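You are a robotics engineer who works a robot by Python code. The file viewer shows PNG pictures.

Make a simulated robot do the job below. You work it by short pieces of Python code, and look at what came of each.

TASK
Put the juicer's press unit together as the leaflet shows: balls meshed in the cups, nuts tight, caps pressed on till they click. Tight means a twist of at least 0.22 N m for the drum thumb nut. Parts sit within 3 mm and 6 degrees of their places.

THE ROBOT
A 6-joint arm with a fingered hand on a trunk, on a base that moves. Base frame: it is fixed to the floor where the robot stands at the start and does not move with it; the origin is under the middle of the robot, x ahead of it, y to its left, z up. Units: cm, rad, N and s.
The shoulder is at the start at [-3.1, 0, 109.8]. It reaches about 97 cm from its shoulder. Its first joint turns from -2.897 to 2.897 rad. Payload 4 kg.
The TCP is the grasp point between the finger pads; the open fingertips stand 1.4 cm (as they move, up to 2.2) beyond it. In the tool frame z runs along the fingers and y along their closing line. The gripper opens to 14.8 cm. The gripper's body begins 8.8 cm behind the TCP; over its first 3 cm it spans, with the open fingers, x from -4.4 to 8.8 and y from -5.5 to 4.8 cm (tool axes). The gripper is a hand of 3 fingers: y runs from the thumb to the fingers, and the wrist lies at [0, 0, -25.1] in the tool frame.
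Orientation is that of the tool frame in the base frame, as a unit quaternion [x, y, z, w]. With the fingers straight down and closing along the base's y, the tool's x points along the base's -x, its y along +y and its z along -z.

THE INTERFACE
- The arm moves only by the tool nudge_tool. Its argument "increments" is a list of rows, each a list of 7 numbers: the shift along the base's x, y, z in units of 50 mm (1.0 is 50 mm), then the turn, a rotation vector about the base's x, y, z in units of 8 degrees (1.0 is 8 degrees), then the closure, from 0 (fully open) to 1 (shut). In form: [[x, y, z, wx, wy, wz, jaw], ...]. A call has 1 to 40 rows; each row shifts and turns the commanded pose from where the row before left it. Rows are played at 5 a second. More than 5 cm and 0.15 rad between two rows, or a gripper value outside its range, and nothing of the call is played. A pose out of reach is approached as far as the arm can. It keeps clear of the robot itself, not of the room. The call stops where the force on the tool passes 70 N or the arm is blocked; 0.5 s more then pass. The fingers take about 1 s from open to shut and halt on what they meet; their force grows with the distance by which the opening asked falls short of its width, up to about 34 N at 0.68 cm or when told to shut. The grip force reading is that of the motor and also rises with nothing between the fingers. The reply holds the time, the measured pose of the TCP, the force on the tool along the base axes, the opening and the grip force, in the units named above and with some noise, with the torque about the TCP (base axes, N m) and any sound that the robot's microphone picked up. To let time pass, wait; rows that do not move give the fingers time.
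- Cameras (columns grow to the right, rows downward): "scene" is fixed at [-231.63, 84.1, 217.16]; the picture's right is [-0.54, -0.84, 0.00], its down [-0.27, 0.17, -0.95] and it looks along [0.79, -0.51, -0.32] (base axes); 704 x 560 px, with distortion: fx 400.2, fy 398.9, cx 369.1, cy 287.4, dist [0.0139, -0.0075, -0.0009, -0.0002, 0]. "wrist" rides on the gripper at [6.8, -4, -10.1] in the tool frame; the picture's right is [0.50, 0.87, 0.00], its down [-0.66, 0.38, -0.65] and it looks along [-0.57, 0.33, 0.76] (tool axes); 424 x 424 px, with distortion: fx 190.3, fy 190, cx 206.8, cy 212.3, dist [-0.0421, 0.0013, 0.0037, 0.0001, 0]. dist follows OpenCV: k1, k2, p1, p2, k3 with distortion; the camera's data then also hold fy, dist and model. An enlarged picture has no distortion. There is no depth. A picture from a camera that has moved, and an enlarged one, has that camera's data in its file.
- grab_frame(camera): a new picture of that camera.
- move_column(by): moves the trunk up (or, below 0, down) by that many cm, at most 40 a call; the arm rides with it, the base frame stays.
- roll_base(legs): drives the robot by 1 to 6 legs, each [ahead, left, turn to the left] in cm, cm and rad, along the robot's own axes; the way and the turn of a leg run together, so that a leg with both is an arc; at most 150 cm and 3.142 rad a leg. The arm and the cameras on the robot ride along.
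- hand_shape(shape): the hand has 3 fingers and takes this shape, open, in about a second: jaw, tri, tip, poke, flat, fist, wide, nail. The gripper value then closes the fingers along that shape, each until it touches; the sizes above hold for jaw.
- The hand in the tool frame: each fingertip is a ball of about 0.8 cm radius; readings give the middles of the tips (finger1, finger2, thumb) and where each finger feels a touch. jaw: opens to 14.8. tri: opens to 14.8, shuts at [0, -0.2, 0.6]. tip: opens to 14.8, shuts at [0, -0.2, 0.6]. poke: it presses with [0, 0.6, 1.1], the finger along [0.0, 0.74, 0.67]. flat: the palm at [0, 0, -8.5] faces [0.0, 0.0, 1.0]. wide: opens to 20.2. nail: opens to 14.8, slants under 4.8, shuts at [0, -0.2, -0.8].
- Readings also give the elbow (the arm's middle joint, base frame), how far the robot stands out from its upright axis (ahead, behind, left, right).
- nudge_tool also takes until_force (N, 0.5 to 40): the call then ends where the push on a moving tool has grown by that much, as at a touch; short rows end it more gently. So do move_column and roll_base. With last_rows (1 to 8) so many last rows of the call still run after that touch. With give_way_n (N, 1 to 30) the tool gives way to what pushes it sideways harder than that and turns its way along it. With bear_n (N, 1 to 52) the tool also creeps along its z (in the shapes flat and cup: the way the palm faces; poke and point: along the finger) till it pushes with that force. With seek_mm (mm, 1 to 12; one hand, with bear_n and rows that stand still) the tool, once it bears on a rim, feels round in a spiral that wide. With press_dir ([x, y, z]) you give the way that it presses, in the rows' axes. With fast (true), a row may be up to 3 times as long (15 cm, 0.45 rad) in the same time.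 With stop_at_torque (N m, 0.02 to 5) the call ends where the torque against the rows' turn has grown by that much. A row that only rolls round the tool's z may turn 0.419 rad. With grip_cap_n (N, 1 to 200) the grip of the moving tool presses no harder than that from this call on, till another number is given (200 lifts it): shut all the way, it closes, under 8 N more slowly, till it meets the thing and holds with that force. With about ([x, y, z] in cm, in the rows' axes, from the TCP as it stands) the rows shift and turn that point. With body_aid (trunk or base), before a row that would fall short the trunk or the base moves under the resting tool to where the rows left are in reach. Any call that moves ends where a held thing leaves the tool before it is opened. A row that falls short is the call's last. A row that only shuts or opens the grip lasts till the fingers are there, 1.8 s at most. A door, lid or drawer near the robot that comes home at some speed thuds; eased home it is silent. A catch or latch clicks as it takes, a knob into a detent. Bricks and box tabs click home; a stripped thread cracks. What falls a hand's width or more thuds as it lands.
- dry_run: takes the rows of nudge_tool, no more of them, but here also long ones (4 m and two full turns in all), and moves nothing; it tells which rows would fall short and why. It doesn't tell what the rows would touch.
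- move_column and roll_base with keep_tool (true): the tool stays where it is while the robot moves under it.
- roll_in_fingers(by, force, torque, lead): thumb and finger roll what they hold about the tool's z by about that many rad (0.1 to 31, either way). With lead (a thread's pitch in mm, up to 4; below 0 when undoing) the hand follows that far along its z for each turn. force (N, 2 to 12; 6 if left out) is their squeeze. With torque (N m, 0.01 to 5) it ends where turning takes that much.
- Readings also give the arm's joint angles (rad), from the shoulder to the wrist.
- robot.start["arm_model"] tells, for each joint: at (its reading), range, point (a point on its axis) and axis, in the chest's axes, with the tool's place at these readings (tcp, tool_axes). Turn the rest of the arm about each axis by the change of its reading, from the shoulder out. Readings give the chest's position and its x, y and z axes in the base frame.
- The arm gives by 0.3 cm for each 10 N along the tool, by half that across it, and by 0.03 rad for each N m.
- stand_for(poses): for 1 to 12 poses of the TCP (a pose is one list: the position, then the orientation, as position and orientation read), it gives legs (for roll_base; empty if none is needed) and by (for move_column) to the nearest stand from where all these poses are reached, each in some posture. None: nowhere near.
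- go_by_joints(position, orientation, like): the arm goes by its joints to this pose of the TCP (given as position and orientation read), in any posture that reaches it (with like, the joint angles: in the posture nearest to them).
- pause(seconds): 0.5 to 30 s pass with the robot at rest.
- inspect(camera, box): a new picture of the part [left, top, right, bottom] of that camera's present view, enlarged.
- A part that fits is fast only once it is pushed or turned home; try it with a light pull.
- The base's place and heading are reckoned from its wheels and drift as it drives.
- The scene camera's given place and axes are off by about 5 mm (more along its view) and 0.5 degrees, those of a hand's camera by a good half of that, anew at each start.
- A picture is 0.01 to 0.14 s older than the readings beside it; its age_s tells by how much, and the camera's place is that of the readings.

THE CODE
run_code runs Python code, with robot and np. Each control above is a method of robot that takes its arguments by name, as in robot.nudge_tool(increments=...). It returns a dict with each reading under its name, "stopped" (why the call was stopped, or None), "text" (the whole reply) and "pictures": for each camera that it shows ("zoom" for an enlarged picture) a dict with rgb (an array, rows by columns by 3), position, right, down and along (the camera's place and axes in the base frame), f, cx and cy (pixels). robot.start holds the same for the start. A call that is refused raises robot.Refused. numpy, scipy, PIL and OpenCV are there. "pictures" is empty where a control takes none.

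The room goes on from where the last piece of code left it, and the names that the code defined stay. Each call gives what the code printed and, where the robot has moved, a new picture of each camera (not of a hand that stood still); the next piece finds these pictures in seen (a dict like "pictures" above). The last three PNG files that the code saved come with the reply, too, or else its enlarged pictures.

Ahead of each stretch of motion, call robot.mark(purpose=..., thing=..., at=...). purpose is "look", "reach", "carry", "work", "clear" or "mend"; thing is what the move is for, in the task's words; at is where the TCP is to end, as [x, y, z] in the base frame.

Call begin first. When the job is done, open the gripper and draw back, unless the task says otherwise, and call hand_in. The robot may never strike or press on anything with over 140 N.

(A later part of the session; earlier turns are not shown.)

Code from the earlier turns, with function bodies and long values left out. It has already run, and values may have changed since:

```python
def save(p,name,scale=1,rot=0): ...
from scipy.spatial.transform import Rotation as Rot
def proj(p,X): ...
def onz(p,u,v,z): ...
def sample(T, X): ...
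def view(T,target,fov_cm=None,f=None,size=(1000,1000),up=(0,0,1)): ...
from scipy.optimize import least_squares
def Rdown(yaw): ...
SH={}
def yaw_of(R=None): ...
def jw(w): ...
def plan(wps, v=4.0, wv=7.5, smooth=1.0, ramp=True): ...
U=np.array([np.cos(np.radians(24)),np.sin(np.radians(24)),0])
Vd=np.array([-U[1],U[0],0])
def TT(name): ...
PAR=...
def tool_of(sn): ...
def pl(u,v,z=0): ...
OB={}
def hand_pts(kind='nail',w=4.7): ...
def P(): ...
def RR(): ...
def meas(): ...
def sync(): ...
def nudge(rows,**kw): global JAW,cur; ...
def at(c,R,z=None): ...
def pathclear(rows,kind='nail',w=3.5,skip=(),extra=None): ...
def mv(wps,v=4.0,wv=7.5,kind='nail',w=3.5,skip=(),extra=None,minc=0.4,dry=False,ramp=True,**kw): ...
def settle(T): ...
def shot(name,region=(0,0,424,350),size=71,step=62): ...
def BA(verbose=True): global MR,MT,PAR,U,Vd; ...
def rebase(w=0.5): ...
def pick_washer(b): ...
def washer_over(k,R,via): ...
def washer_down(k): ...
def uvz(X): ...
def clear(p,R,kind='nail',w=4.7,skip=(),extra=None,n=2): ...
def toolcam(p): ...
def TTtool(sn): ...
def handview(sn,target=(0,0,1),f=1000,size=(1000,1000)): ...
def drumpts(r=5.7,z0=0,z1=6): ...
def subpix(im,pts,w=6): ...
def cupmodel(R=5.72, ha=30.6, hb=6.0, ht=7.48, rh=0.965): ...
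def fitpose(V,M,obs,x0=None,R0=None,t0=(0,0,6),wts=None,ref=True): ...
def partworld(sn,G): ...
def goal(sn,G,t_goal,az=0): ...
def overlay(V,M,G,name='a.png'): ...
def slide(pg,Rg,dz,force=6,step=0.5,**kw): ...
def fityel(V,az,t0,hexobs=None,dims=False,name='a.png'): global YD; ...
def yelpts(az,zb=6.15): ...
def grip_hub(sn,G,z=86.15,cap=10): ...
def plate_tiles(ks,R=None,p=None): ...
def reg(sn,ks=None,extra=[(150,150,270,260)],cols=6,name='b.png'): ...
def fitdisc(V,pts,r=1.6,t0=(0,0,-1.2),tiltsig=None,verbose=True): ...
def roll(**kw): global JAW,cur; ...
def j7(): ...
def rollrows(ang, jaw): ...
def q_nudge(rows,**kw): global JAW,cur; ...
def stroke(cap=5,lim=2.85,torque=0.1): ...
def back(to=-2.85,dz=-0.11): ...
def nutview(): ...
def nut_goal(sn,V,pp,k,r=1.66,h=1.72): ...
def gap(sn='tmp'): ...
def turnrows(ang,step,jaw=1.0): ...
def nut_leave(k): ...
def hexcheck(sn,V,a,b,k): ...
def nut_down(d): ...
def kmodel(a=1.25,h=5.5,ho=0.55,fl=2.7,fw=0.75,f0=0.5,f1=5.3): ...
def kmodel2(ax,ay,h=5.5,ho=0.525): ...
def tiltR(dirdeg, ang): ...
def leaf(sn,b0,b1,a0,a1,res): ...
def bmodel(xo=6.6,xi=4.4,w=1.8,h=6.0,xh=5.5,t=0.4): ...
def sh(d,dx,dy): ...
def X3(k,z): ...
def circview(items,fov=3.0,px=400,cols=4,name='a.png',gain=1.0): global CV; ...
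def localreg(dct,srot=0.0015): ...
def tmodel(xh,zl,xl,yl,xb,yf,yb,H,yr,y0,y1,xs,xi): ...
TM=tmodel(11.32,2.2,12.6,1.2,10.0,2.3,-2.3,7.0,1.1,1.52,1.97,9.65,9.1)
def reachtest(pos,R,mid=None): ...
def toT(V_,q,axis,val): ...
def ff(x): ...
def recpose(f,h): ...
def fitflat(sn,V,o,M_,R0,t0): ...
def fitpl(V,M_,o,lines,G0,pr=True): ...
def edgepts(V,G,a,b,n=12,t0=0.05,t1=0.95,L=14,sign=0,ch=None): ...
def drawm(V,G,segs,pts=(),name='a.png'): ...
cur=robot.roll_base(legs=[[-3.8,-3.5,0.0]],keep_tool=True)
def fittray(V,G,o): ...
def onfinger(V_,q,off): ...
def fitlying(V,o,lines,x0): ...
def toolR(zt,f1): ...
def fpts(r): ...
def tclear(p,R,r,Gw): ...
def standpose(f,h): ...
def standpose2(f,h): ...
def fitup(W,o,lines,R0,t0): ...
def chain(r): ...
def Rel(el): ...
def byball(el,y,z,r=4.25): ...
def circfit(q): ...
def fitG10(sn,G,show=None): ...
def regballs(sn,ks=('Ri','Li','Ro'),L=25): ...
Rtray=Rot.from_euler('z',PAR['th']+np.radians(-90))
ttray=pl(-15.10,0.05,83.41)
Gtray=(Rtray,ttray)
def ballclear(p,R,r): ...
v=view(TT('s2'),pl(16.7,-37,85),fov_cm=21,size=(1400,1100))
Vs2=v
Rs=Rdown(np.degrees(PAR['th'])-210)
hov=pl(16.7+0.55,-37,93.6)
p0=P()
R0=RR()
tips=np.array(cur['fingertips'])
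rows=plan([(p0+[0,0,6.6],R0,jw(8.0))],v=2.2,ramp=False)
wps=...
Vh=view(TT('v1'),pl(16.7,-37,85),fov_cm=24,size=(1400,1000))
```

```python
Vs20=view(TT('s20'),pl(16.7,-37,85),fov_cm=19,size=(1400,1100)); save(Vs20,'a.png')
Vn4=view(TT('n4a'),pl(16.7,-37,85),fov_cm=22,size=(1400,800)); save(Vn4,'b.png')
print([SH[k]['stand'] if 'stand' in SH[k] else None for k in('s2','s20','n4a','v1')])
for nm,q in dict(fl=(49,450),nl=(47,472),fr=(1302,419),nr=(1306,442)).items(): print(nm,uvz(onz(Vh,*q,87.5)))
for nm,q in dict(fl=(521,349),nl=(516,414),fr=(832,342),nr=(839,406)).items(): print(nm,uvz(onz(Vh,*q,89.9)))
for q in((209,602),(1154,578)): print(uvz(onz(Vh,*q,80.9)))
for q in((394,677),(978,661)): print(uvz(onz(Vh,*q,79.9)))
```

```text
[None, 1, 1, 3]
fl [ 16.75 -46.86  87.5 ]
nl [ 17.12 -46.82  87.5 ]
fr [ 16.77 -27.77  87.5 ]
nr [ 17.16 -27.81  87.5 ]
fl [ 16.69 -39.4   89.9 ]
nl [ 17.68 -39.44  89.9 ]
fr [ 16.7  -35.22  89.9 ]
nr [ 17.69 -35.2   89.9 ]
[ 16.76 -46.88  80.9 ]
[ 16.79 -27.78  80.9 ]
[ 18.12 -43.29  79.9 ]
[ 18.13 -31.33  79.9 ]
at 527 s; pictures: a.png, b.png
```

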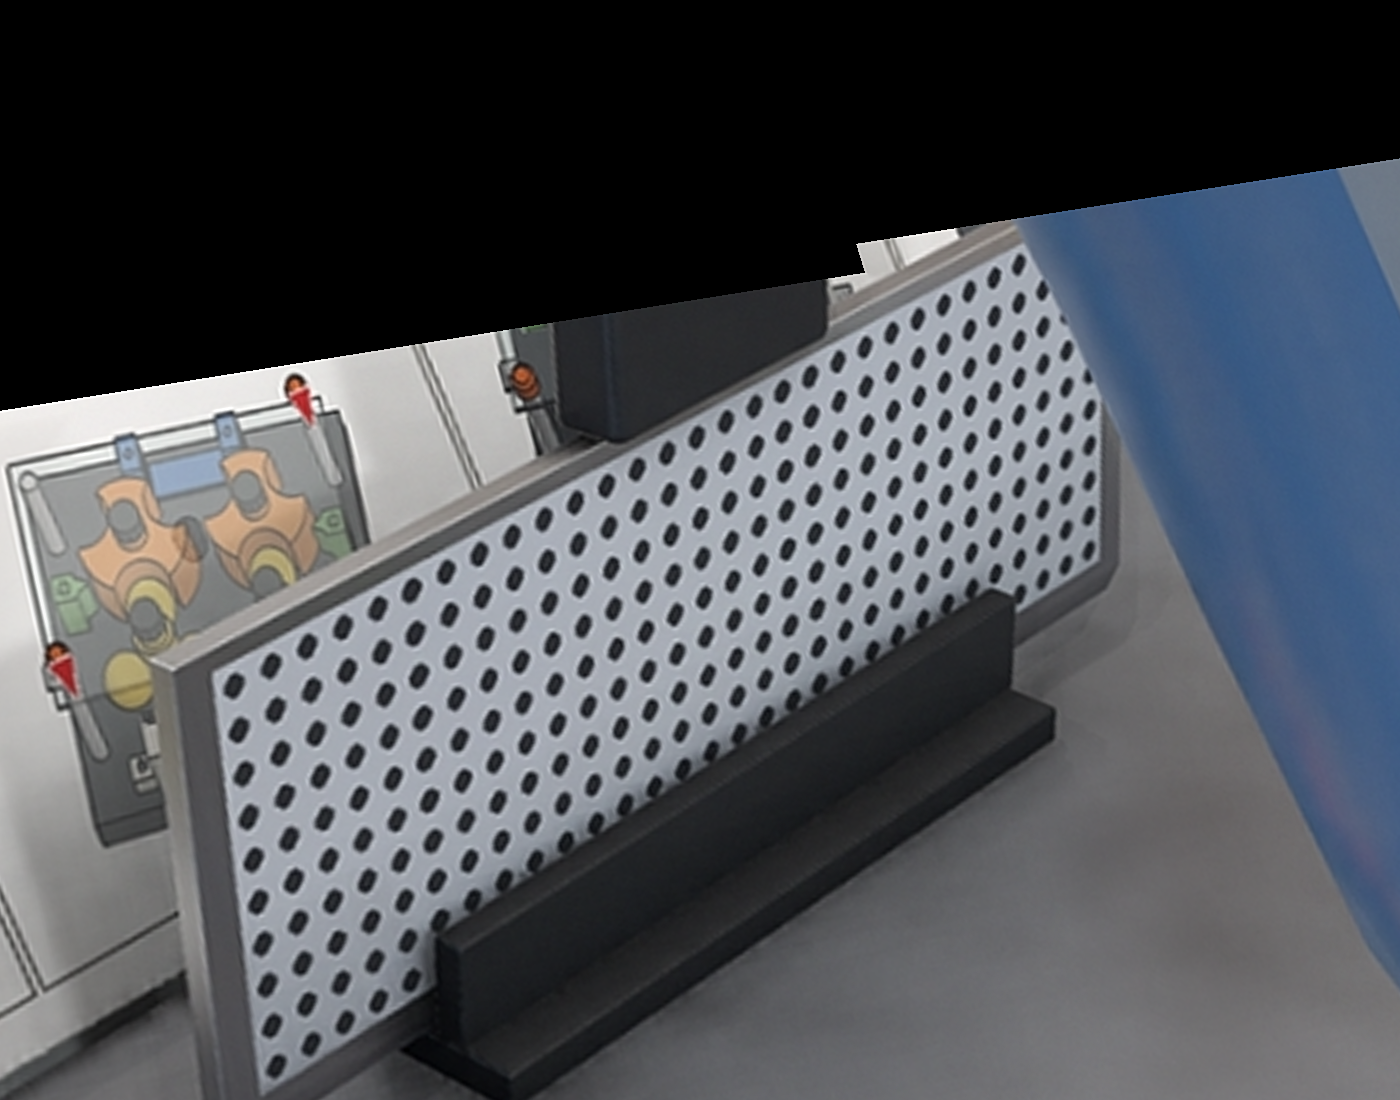

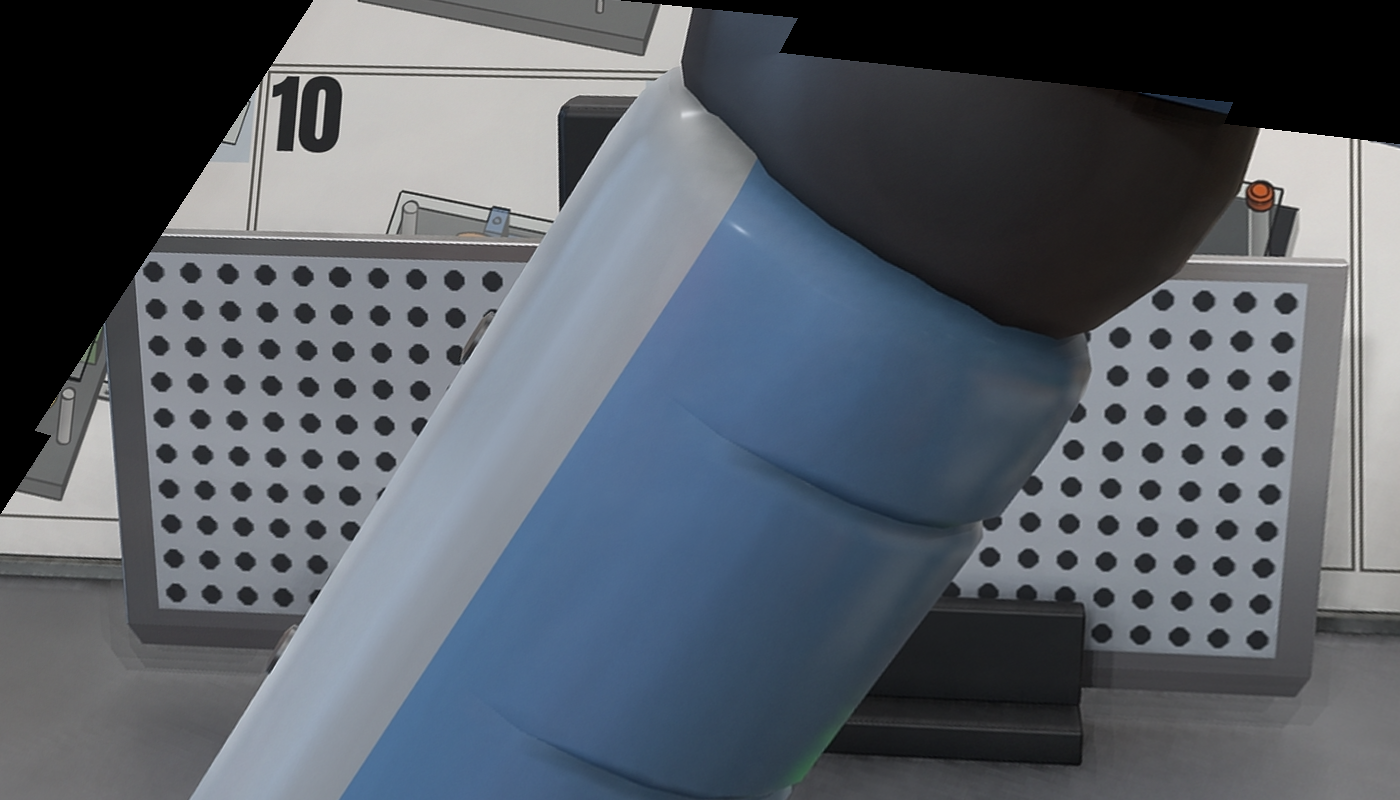

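```python
def SMf(q):
    L,t,H,hb,ins,hl,ht,hz0,hz1,dx,dz,dz0=q; M={}
    for sx,a in((1,'R'),(-1,'L')):
        for sy,b in((1,'f'),(-1,'n')):
            M['top'+a+b]=np.array([sx*L,sy*t,H]); M['tap'+a+b]=np.array([sx*L,sy*t,hb]); M['bot'+a+b]=np.array([sx*(L-ins),sy*0.05,0])
            M['ht'+a+b]=np.array([sx*hl,sy*ht,hz1]); M['hb'+a+b]=np.array([sx*hl,sy*ht,hz0])
            M['dT'+a+b]=np.array([sx*dx,sy*t,dz]); M['dB'+a+b]=np.array([sx*dx,sy*t,dz0])
    return M
OBS=[(Vh,0,{'topRn':(49,450),'topRf':(47,472),'topLn':(1302,419),'topLf':(1306,442),'tapRf':(209,602),'tapLf':(1154,578),'htRn':(521,349),'htLn':(832,342),'htRf':(516,414),'htLf':(839,406),'hbRf':(536,480),'hbLf':(827,473),'dTRf':(121,487),'dTLf':(1236,461),'dBRf':(238,595),'dBLf':(1128,572)}),
(Vs2,1,{'topLn':(160,832),'topLf':(144,815),'topRn':(1176,131),'topRf':(1159,116),'tapRn':(1143,408),'botRn':(1133,421),'botLn':(243,1068),'htLn':(603,455),'htLf':(553,404),'htRn':(835,293),'htRf':(787,254),'hbLn':(610,541),'hbRn':(832,385),'dTLn':(222,821),'dTRn':(1136,183),'dBLn':(278,1017),'dBRn':(1113,406)}),
(Vs20,2,{'topLn':(176,672),'topLf':(149,658),'dTLn':(233,686),'dBLn':(275,1066),'dBRn':(1088,552),'tapRn':(1117,570),'botRn':(1106,588),'hbLn':(620,442),'hbRn':(827,331),'hbLf':(564,426)}),
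(Vn4,3,{'topRn':(1347,265),'tapRn':(1311,678),'botRn':(1296,695),'tapLn':(129,622),'botLn':(145,642),'dTLn':(153,272),'dBLn':(176,592),'dTRn':(1287,302),'dBRn':(1258,640)})]
q0=np.array([9.55,0.15,7,0.3,0.25,2.1,0.5,7,9.2,8.7,6.4,0.9])
def fS(x):
    M=SMf(x[:12]); R=Rtray*Rot.from_rotvec(x[12:15]); e=[]
    for V_,i,o in OBS:
        off=np.zeros(3) if i==0 else x[18+3*(i-1):21+3*(i-1)]
        for k,p_ in o.items(): e+=list((proj(V_,R.apply(M[k])+x[15:18]+off)-p_)/(2.5 if k[0]=='h' else 1.2))
    o=x[18:].reshape(3,3); m=o.mean(0)
    return np.r_[e,((o-m)/0.08).ravel(),m[:2]/0.3,m[2]/0.05]
s=least_squares(fS,np.r_[q0,0,0,0,pl(16.6,-37.3,80.5),np.zeros(9)],loss='soft_l1')
sd=np.sqrt(np.diag(np.linalg.inv(s.jac.T@s.jac)))
print(dict(zip('L,t,H,hb,ins,hl,ht,hz0,hz1,dx,dz,dz0'.split(','),zip(s.x[:12].round(3),sd[:12].round(3)))))
print(np.degrees(s.x[12:15]).round(2),uvz(s.x[15:18]),s.x[18:].round(2)); print(s.fun.round(1))
SQ=s.x[:12]; SM=SMf(SQ); Gsv=(Rtray*Rot.from_rotvec(s.x[12:15]),s.x[15:18])
print('handle centre',uvz(Gsv[0].apply([0,0,(SQ[7]+SQ[8])/2])+Gsv[1]))
print(tool_of('v1')[0],uvz(tool_of('v1')[0]),uvz(P()))
```

```text
{'L': (np.float64(9.561), np.float64(0.026)), 't': (np.float64(0.197), np.float64(0.007)), 'H': (np.float64(7.008), np.float64(0.026)), 'hb': (np.float64(0.371), np.float64(0.023)), 'ins': (np.float64(0.16), np.float64(0.016)), 'hl': (np.float64(2.134), np.float64(0.014)), 'ht': (np.float64(0.51), np.float64(0.016)), 'hz0': (np.float64(7.13), np.float64(0.034)), 'hz1': (np.float64(9.176), np.float64(0.044)), 'dx': (np.float64(8.721), np.float64(0.023)), 'dz': (np.float64(6.406), np.float64(0.026)), 'dz0': (np.float64(0.982), np.float64(0.018))}
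[-3.   -0.02 -0.08] [ 16.56 -37.32  80.46] [-0.25  0.17  0.01 -0.17  0.15 -0.05 -0.25  0.12  0.06]
[ 0.5 -0.8 -1.7  0.8 -0.2  0.1  1.1  0.4  1.3  1.4 -0.   1.3 -0.   0.1
  0.2  0.   1.1  1.  -0.5  1.1  0.6 -1.3 -1.6 -1.3 -1.7  0.   0.1 -1.
  3.2 -1.4 -4.4 -0.9  2.3  0.4  1.5 -1.1  1.2 -0.2  0.1  1.1  2.  -2.8
 -1.6 -2.2  0.2  0.6 -1.6 -1.7 -0.5  1.5 -0.7 -0.6 -0.7 -0.9 -1.   0.4
  0.6  0.1 -0.7  0.   0.   1.3 -1.3 -0.2 -0.2  1.1 -0.9 -2.   2.5  1.6
 -0.1  0.5 -0.2  0.7  0.1 -0.7  1.6 -3.3 -0.7  0.1 -0.1  0.4  0.4  0.9
 -1.2 -1.1  1.1 -0.  -1.3  0.  -0.4  0.3  0.4  1.7 -1.2 -0.2  0.7 -1.6
  0.3 -0.2 -0.   0.7 -0.  -0.4 -0.3  0.4  0.   0.7  0.  -0.7 -0.4 -0.4
  0.7 -0.7  0.5  0.1]
handle centre [ 16.99 -37.31  88.6 ]
[77.95404521  2.32511067 93.45711311] [ 17.2  -37.26  93.46] [ 17.25 -37.    93.6 ]
at 527 s; pictures: none, as the robot has not moved
```

```python
pg=P()+0.08*U-0.05*Vd+[0,0,-4.41]; Rg=Rot.from_euler('z',0.3,degrees=True)*RR()
robot.mark(purpose='reach',thing='sieve',at=[float(x) for x in pg])
mv([(pg,Rg,jw(4.6))],v=1.6,kind='jaw',w=4.6,skip=('sieve','sieveh','sievef'),until_force=6)
assert not cur['stopped']
nudge([[0,0,0,0,0,0,j] for j in (jw(3.4),jw(2.2),1,1,1)],grip_cap_n=12)
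print(cur['fingertips'],cur.get('touch'))
shot('v2',(0,0,424,300))
Vg=handview('v2',(0,0,5),f=900,size=(1400,900)); save(Vg,'a.png')
```

```text
clear [(2.81, 'leaf', [78.0, 2.6, 89.2]), (16.33, 'cap1', [78.0, 2.6, 89.2]), (16.94, 'plate', [78.0, 2.6, 89.2])] rows 4
t 529.5 p [77.88, 2.54, 89.18] yaw 173.6 tilt [ 0.002 -0.002] F [-0.6, 0.7, 0.2] T [-0.03, 0.0, 0.01] w 4.64 g 0.1  
    joints allow a turn about the tool's z of: [1.222, -4.538]
    meas-cmd [-0.11 -0.03 -0.01] [-0.12 -0.11 -0.19]
t 531.8 p [77.89, 2.55, 89.2] yaw 173.6 tilt [ 0.002 -0.002] F [0.1, 1.1, 0.5] T [0.0, -0.02, 0.01] w 1.11 g 10.2  
    mean force: [0.03, 0.03, 0.04]
    touch: [-, [-1.2, 0.68, 0.56], [-0.61, -0.53, 0.62]]
    joints allow a turn about the tool's z of: [1.222, -4.538]
    meas-cmd [-0.1  -0.02  0.01] [-0.12 -0.11 -0.19]
[[1.68, 0.91, 0.64], [-1.77, 1.05, 0.59], [0.06, -0.8, 0.62]] [None, [-1.2, 0.68, 0.56], [-0.61, -0.53, 0.62]]
at 532 s; pictures: scene, wrist, a.png
```

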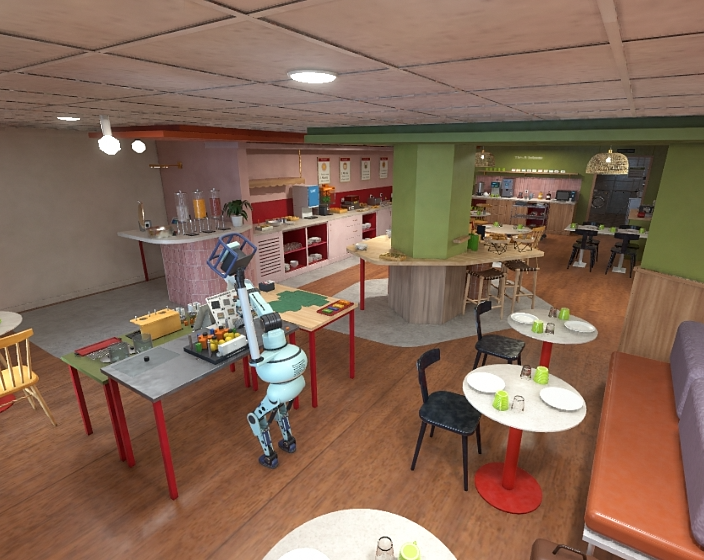

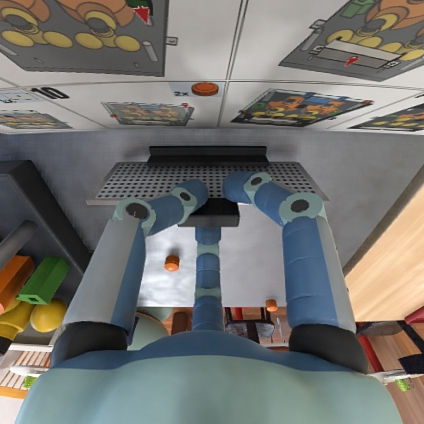

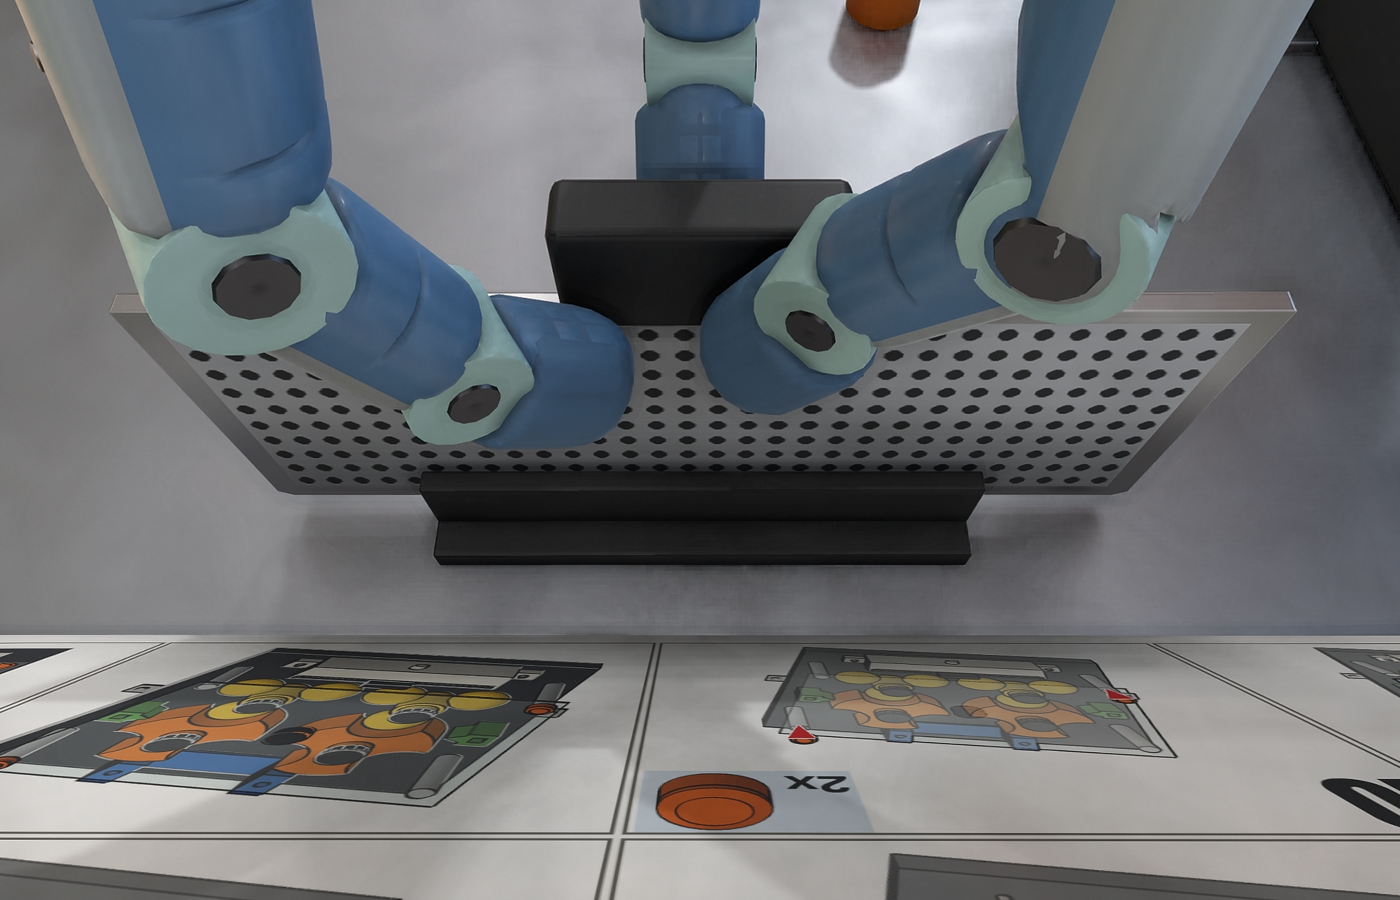

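```python
r_=robot.grab_frame(camera='wrist'); print(r_['text'][:900])
R_ST=Rot.from_matrix(tool_of('v2')[1]).inv()*Rtray; print(R_ST.as_matrix().round(3))
Gh=fitpose(Vg,SM,{'topRn':(114,294),'topRf':(110,311),'topLn':(1291,292),'topLf':(1297,311),'tapRf':(279,491),'tapLf':(1127,491),'dTLf':(1225,334),'dBLf':(1101,480),'dBRf':(303,480)},R0=R_ST,t0=(0,0,8.6),ref=False)
partworld('v2',Gh)
```

```text
taken
[[ 0.499  0.867  0.001]
 [ 0.867 -0.499  0.003]
 [ 0.003 -0.    -1.   ]]
rot deg [-0.02  0.06 -0.22] [0.15 0.18 0.13] t [-0.728  0.369  8.485] [0.014 0.01  0.01 ] res {'topRn': [1.3, -1.3], 'topRf': [-2.3, 1.2], 'topLn': [-1.0, -0.3], 'topLf': [0.7, 0.3], 'tapRf': [-0.2, 0.6], 'tapLf': [-0.3, 0.8], 'dTLf': [0.9, -0.4], 'dBLf': [-1.2, -0.3], 'dBRf': [2.3, -0.5]}
v2 tool [77.95  2.4  89.08] part origin [77.194  2.096 80.598] uv [ 16.416 -37.166] az(plate) -90.22 axis tilt deg (U,V) [ 0.02 -0.06]
at 532 s; pictures: none, as the robot has not moved
```

```python
nudge([[0,0,0,0,0,0,1]]*4,grip_cap_n=16)
print(cur['fingertips'],cur.get('touch'))
```

```text
t 532.8 p [77.89, 2.52, 89.14] yaw 173.5 tilt [ 0.002 -0.004] F [-0.7, -0.6, -0.2] T [-0.02, -0.01, -0.07] w 1.05 g 16.1  
    mean force: [-0.32, -0.19, 0.18]
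    touch: [-, [-1.22, 0.89, 0.6], [-0.23, -0.3, 0.46]]
    joints allow a turn about the tool's z of: [1.222, -4.538]
    meas-cmd [-0.1  -0.05 -0.05] [-0.24 -0.1  -0.3 ]
[[0.56, 0.25, 0.05], [-1.59, 1.15, 0.47], [0.03, -0.65, 0.45]] [None, [-1.22, 0.89, 0.6], [-0.23, -0.3, 0.46]]
at 533 s; pictures: scene, wrist
```

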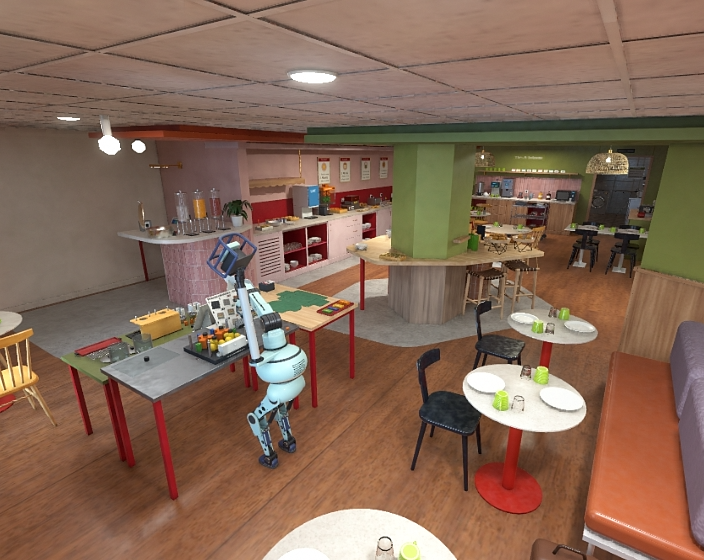

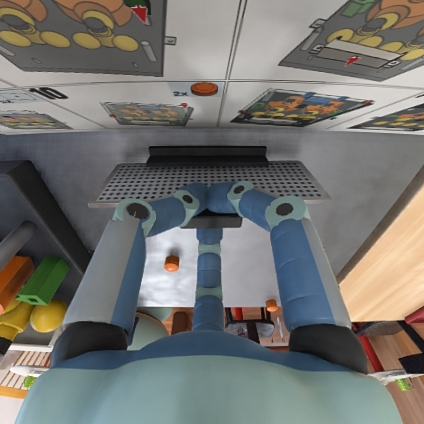

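```python
robot.mark(purpose='carry',thing='sieve',at=[float(x) for x in pl(-12.5,0,92.4)])
nudge([[0,0,z/5,0,0,0,1] for z in (0.4,0.7,0.9,0.9,0.6)])
print(cur['fingertips'],cur.get('touch'))
shot('v3',(0,0,424,300))
Vg=handview('v3',(0,0,5),f=900,size=(1400,900)); save(Vg,'a.png')
```

```text
t 534.2 p [78.08, 2.44, 92.55] yaw 173.6 tilt [ 0.002 -0.002] F [0.3, 0.0, -1.5] T [-0.01, -0.01, 0.0] w 1.04 g 16.1  
    touch: [-, [-1.02, 0.71, 0.48], [-0.22, -0.29, 0.38]]
    joints allow a turn about the tool's z of: [1.222, -4.538]
    meas-cmd [ 0.09 -0.13 -0.14] [-0.12 -0.11 -0.19]
[[0.67, 0.29, 0.16], [-1.57, 1.12, 0.55], [0.03, -0.65, 0.45]] [None, [-1.02, 0.71, 0.48], [-0.22, -0.29, 0.38]]
at 534 s; pictures: scene, wrist, a.png
```

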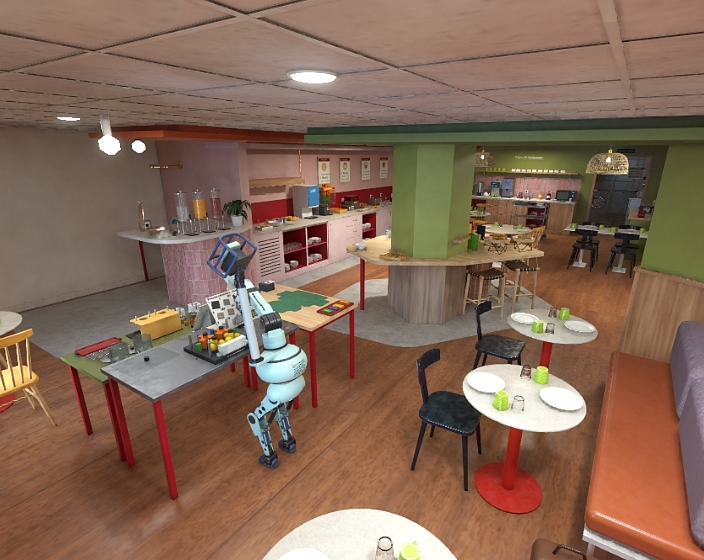

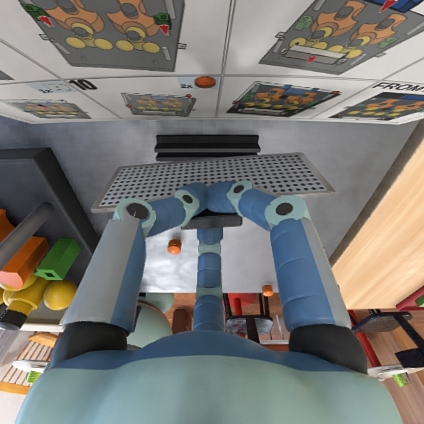

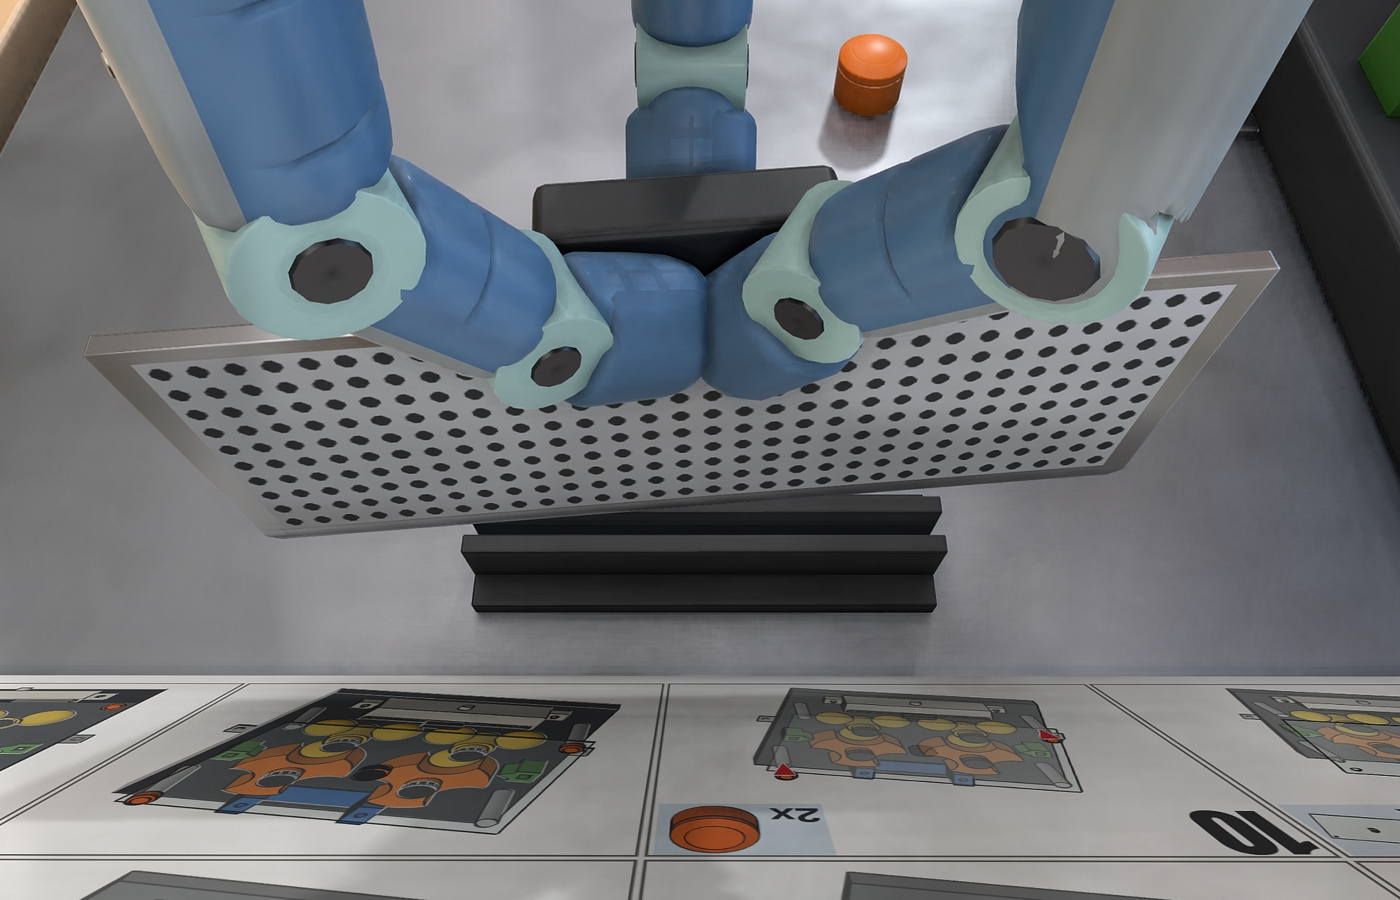

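```python
Gh=fitpose(Vg,SM,{'topRn':(90,337),'topRf':(84,356),'topLn':(1271,251),'topLf':(1280,268),'tapRf':(264,535),'tapLf':(1122,470),'dTLf':(1212,297),'dBLf':(1096,460),'dBRf':(294,522),'dTRf':(160,374)},R0=R_ST,t0=(0,0,8.6),ref=False)
DOT=np.array([[(i-14.5)*0.6,0.19,0.985+j*0.6] for i in range(30) for j in range(10)])
def dotfit(T,G,res=60,pr=True):
    for it in range(3):
        xs=(np.arange(int(19*res))-9.5*res)/res; zs=np.arange(int(7*res))/res
        X=np.stack(np.broadcast_arrays(xs[None,:],0.19,zs[:,None]),-1); im=sample(T,G[0].apply(X.reshape(-1,3)).reshape(X.shape)+G[1]).astype(np.float32)
        g=im.mean(2); M_=[];D_=[]; h=int(0.29*res); yy,xx=np.mgrid[-h:h+1,-h:h+1]; rr=np.hypot(xx,yy)
        for d in DOT:
            cx=int(round((d[0]+9.5)*res)); cy=int(round(d[2]*res)); w=g[cy-h:cy+h+1,cx-h:cx+h+1]; c=im[cy-h:cy+h+1,cx-h:cx+h+1]
            ring=rr>h*0.95; bg=np.median(w[ring]); lo=w[rr<h*0.3].mean()
            if bg<70 or lo>0.55*bg or np.abs(c[...,2]-c[...,0])[ring].max()>28 or w[ring].min()<0.6*bg: continue
            a=np.clip((bg*0.85-w)/(bg*0.85-lo),0,1)*(rr<=h)
            M_.append(d); D_.append([(cx+(a*xx).sum()/a.sum())/res-9.5,0.19,(cy+(a*yy).sum()/a.sum())/res])
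        M_=np.array(M_); o=np.array(T[0]['position'],float); D=G[0].apply(np.array(D_))+G[1]-o; D/=np.linalg.norm(D,axis=1)[:,None]
        def f(x):
            Y=(G[0]*Rot.from_rotvec(x[:3])).apply(M_)+x[3:]-o; return (np.cross(D,Y)/np.linalg.norm(Y,axis=1)[:,None]).ravel()*1000
        s=least_squares(f,np.r_[0,0,0,G[1]],loss='soft_l1'); G=(G[0]*Rot.from_rotvec(s.x[:3]),s.x[3:])
    if pr: print('dots',len(M_),'rms mrad',np.sqrt(np.mean(s.fun**2)).round(2),'rot',np.degrees((R_ST.inv()*G[0]).as_rotvec()).round(2),'t',G[1].round(3))
    return G
Gh=dotfit(TTtool('v3'),Gh); partworld('v3',Gh)
print('handle in tool',(Gh[0].apply([0,0,8.15])+Gh[1]).round(2))
ex=np.array([[*(Gh[0].apply([x,0,z])+Gh[1]),0.25] for x in np.linspace(-9.5,9.5,14) for z in(0.2,3,6.8)])
pG,RG=goal('v3',Gh,ttray+1.745*U+[0,0,8.2],az=-90); print(uvz(pG),yaw_of(RG))
wps=[(pl(12,-33,97),None,1),(pl(2,-24,103),None,1),(pl(-8,-12,105),RG,1),(pl(-14.6,-3,104.6),RG,1),(pl(-14.2,-0.6,102.3),RG,1),(pG,RG,1)]
mv(wps,v=2.4,kind='jaw',w=1.5,extra=ex,skip=('sieve','sieveh'),dry=True);
```

```text
rot deg [2.21 0.64 4.5 ] [0.13 0.16 0.12] t [-0.401  0.25   8.388] [0.012 0.01  0.008] res {'topRn': [0.5, -1.2], 'topRf': [-0.2, -0.2], 'topLn': [-0.3, -0.1], 'topLf': [0.5, 1.0], 'tapRf': [2.2, 1.9], 'tapLf': [-0.0, -0.2], 'dTLf': [0.1, 0.1], 'dBLf': [-0.9, -0.9], 'dBRf': [-0.4, -0.4], 'dTRf': [-1.3, 0.2]}
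dots 249 rms mrad 0.13 rot [2.2  0.65 4.48] t [-0.391  0.25   8.375]
v3 tool [78.04  2.17 92.49] part origin [77.638  1.942 84.11 ] uv [ 16.762 -37.484] az(plate) -85.53 axis tilt deg (U,V) [-2.22 -0.72]
handle in tool [-0.6   0.52  0.23]
v3 tool [78.04  2.17 92.49] part origin [77.638  1.942 84.11 ] uv [ 16.762 -37.484] az(plate) -85.53 axis tilt deg (U,V) [-2.22 -0.72]
delta [-42.28  22.61   7.47] [-1.48  1.81 -4.46]
[-12.45   0.53 100.16] 169.33066296499592
clear [(1.33, 'tray', [35.7, 25.2, 100.2]), (1.79, 'postRN', [40.0, 18.2, 104.8]), (2.25, 'nRN', [51.5, 12.1, 104.0])] rows 25
every row is in reach
at 534 s; pictures: scene, wrist
```

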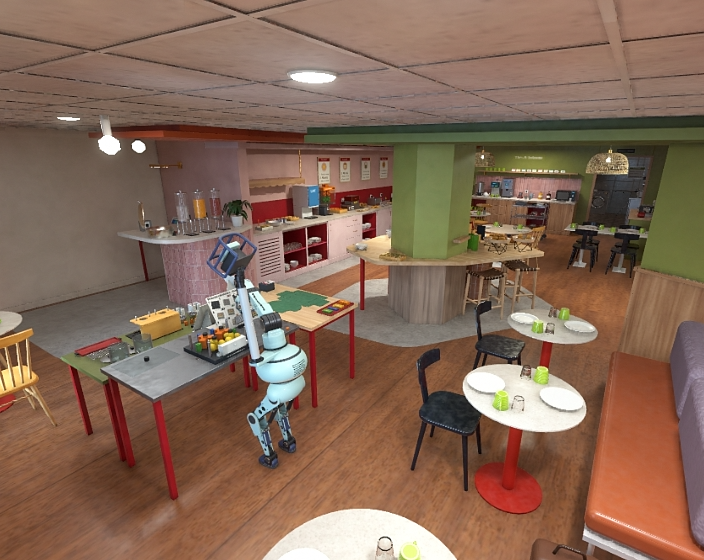

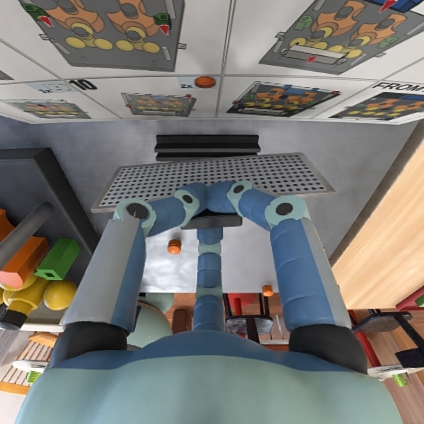

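```python
wps=[(pl(12,-33,97),None,1),(pl(2,-24,103),None,1),(pl(-8,-12,105),RG,1),(pl(-13,-3,104.6),RG,1),(pl(-12.8,0,102.3),RG,1),(pG,RG,1)]
mv(wps,v=2.3,kind='jaw',w=1.5,extra=ex,skip=('sieve','sieveh'))
for k in('sieve','sieveh'): OB.pop(k)
print(cur['fingertips'],cur.get('touch'))
shot('v4',(0,0,424,300))
Gh=dotfit(TTtool('v4'),Gh); partworld('v4',Gh)
Vg=handview('v4',(0,0,9),f=1100,size=(1500,900)); save(Vg,'a.png')
```

```text
clear [(1.33, 'tray', [35.7, 25.2, 100.2]), (1.73, 'postRN', [39.0, 19.9, 104.7]), (2.28, 'nRN', [52.2, 11.7, 103.9])] rows 26
t 539.9 p [35.64, 25.12, 99.88] yaw 169.2 tilt [-0.031 -0.025] F [-0.3, 0.0, -0.6] T [0.01, 0.01, -0.01] w 0.97 g 16.2  
    touch: [-, [-1.18, 0.6, 0.52], [-0.22, -0.25, 0.49]]
    joints allow a turn about the tool's z of: [0.524, -5.411]
    meas-cmd [-0.06 -0.06 -0.28] [-0.05 -0.12 -0.1 ]
[[0.61, 0.21, 0.08], [-1.66, 1.0, 0.54], [-0.02, -0.75, 0.5]] [None, [-1.18, 0.6, 0.52], [-0.22, -0.25, 0.49]]
dots 250 rms mrad 0.14 rot [1.59 0.37 2.42] t [-0.47   0.218  8.39 ]
v4 tool [35.62 24.79 99.9 ] part origin [34.879 24.425 91.534] uv [-13.509   0.166] az(plate) -91.92 axis tilt deg (U,V) [0.54 0.4 ]
at 540 s; pictures: scene, wrist, a.png
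```

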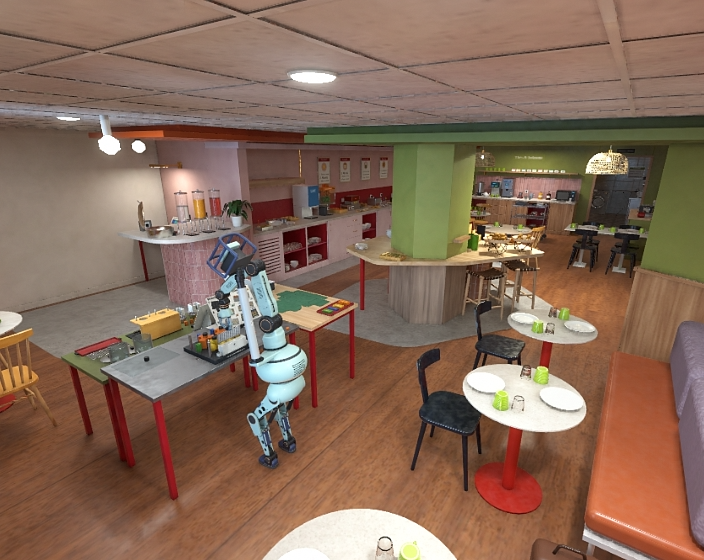

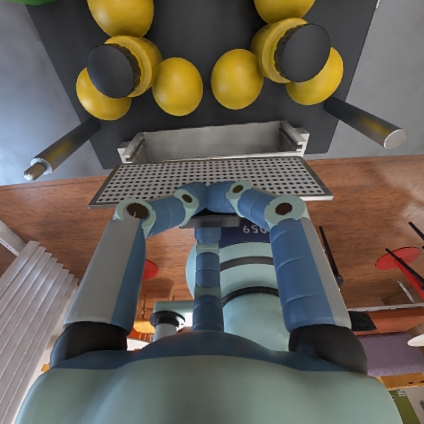

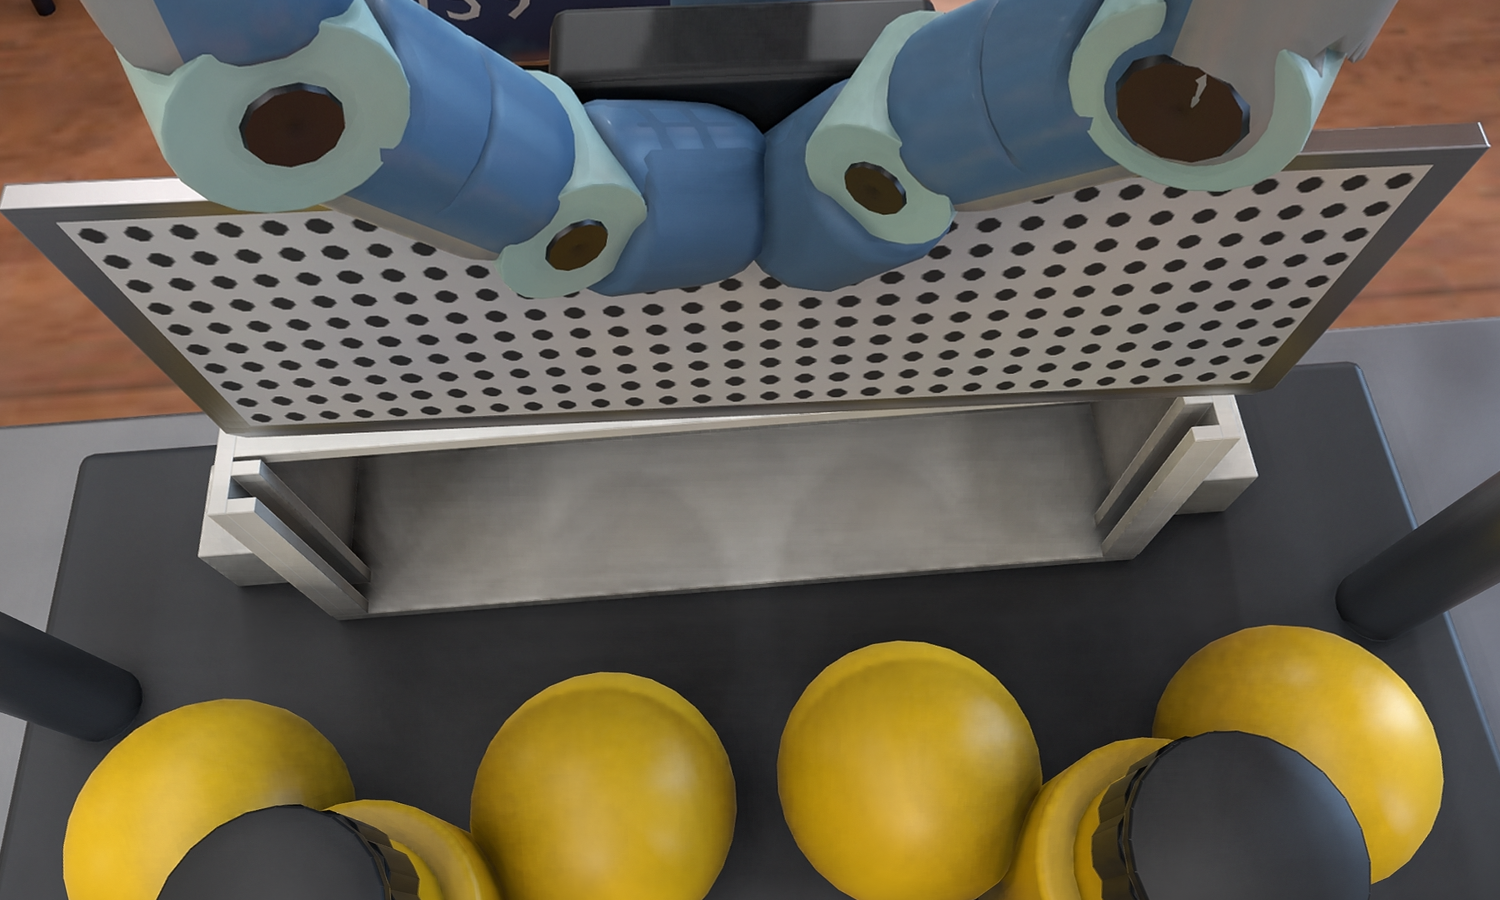

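```python
def intool(sn,Gw):
    p,M=tool_of(sn); Rm=Rot.from_matrix(M); return (Rm.inv()*Gw[0],Rm.inv().apply(Gw[1]-p))
Gt=intool('v4',Gtray)
def ends(sn,Gt,fov=3.6,px=700):
    Vs=[view(TTtool(sn),Gt[0].apply([sx*9.5,1.75,7])+Gt[1],fov_cm=fov,size=(px,px),up=(0,0,-1)) for sx in(1,-1)]
    return Vs
VE=ends('v4',Gt); save(np.hstack([v['rgb'] for v in VE]),'a.png')
save(view(TTtool('v4'),Gt[0].apply([0,2.3,0])+Gt[1],fov_cm=26,size=(1500,500),up=(0,0,-1)),'b.png')
print({k:v for k,v in TM.items()})
```

```text
{'h+': array([11.32,  0.  ,  2.2 ]), 'p+': array([11.32,  0.  ,  0.  ]), 'lB+': array([12.6, -1.2,  2.2]), 'lF+': array([12.6,  1.2,  2.2]), 'lb+': array([12.6,  1.2,  0. ]), 'tB+': array([10. , -2.3,  7. ]), 'tF+': array([10. ,  2.3,  7. ]), 'bF+': array([10. ,  2.3,  0. ]), 'r+': array([9.65, 1.1 , 7.  ]), 's0+': array([9.65, 1.52, 7.  ]), 's1+': array([9.65, 1.97, 7.  ]), 'iF+': array([9.1, 2.3, 7. ]), 'i1+': array([9.1 , 1.97, 7.  ]), 'i0+': array([9.1 , 1.52, 7.  ]), 'h-': array([-11.32,   0.  ,   2.2 ]), 'p-': array([-11.32,   0.  ,   0.  ]), 'lB-': array([-12.6,  -1.2,   2.2]), 'lF-': array([-12.6,   1.2,   2.2]), 'lb-': array([-12.6,   1.2,   0. ]), 'tB-': array([-10. ,  -2.3,   7. ]), 'tF-': array([-10. ,   2.3,   7. ]), 'bF-': array([-10. ,   2.3,   0. ]), 'r-': array([-9.65,  1.1 ,  7.  ]), 's0-': array([-9.65,  1.52,  7.  ]), 's1-': array([-9.65,  1.97,  7.  ]), 'iF-': array([-9.1,  2.3,  7. ]), 'i1-': array([-9.1 ,  1.97,  7.  ]), 'i0-': array([-9.1 ,  1.52,  7.  ])}
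at 540 s; pictures: a.png, b.png
```

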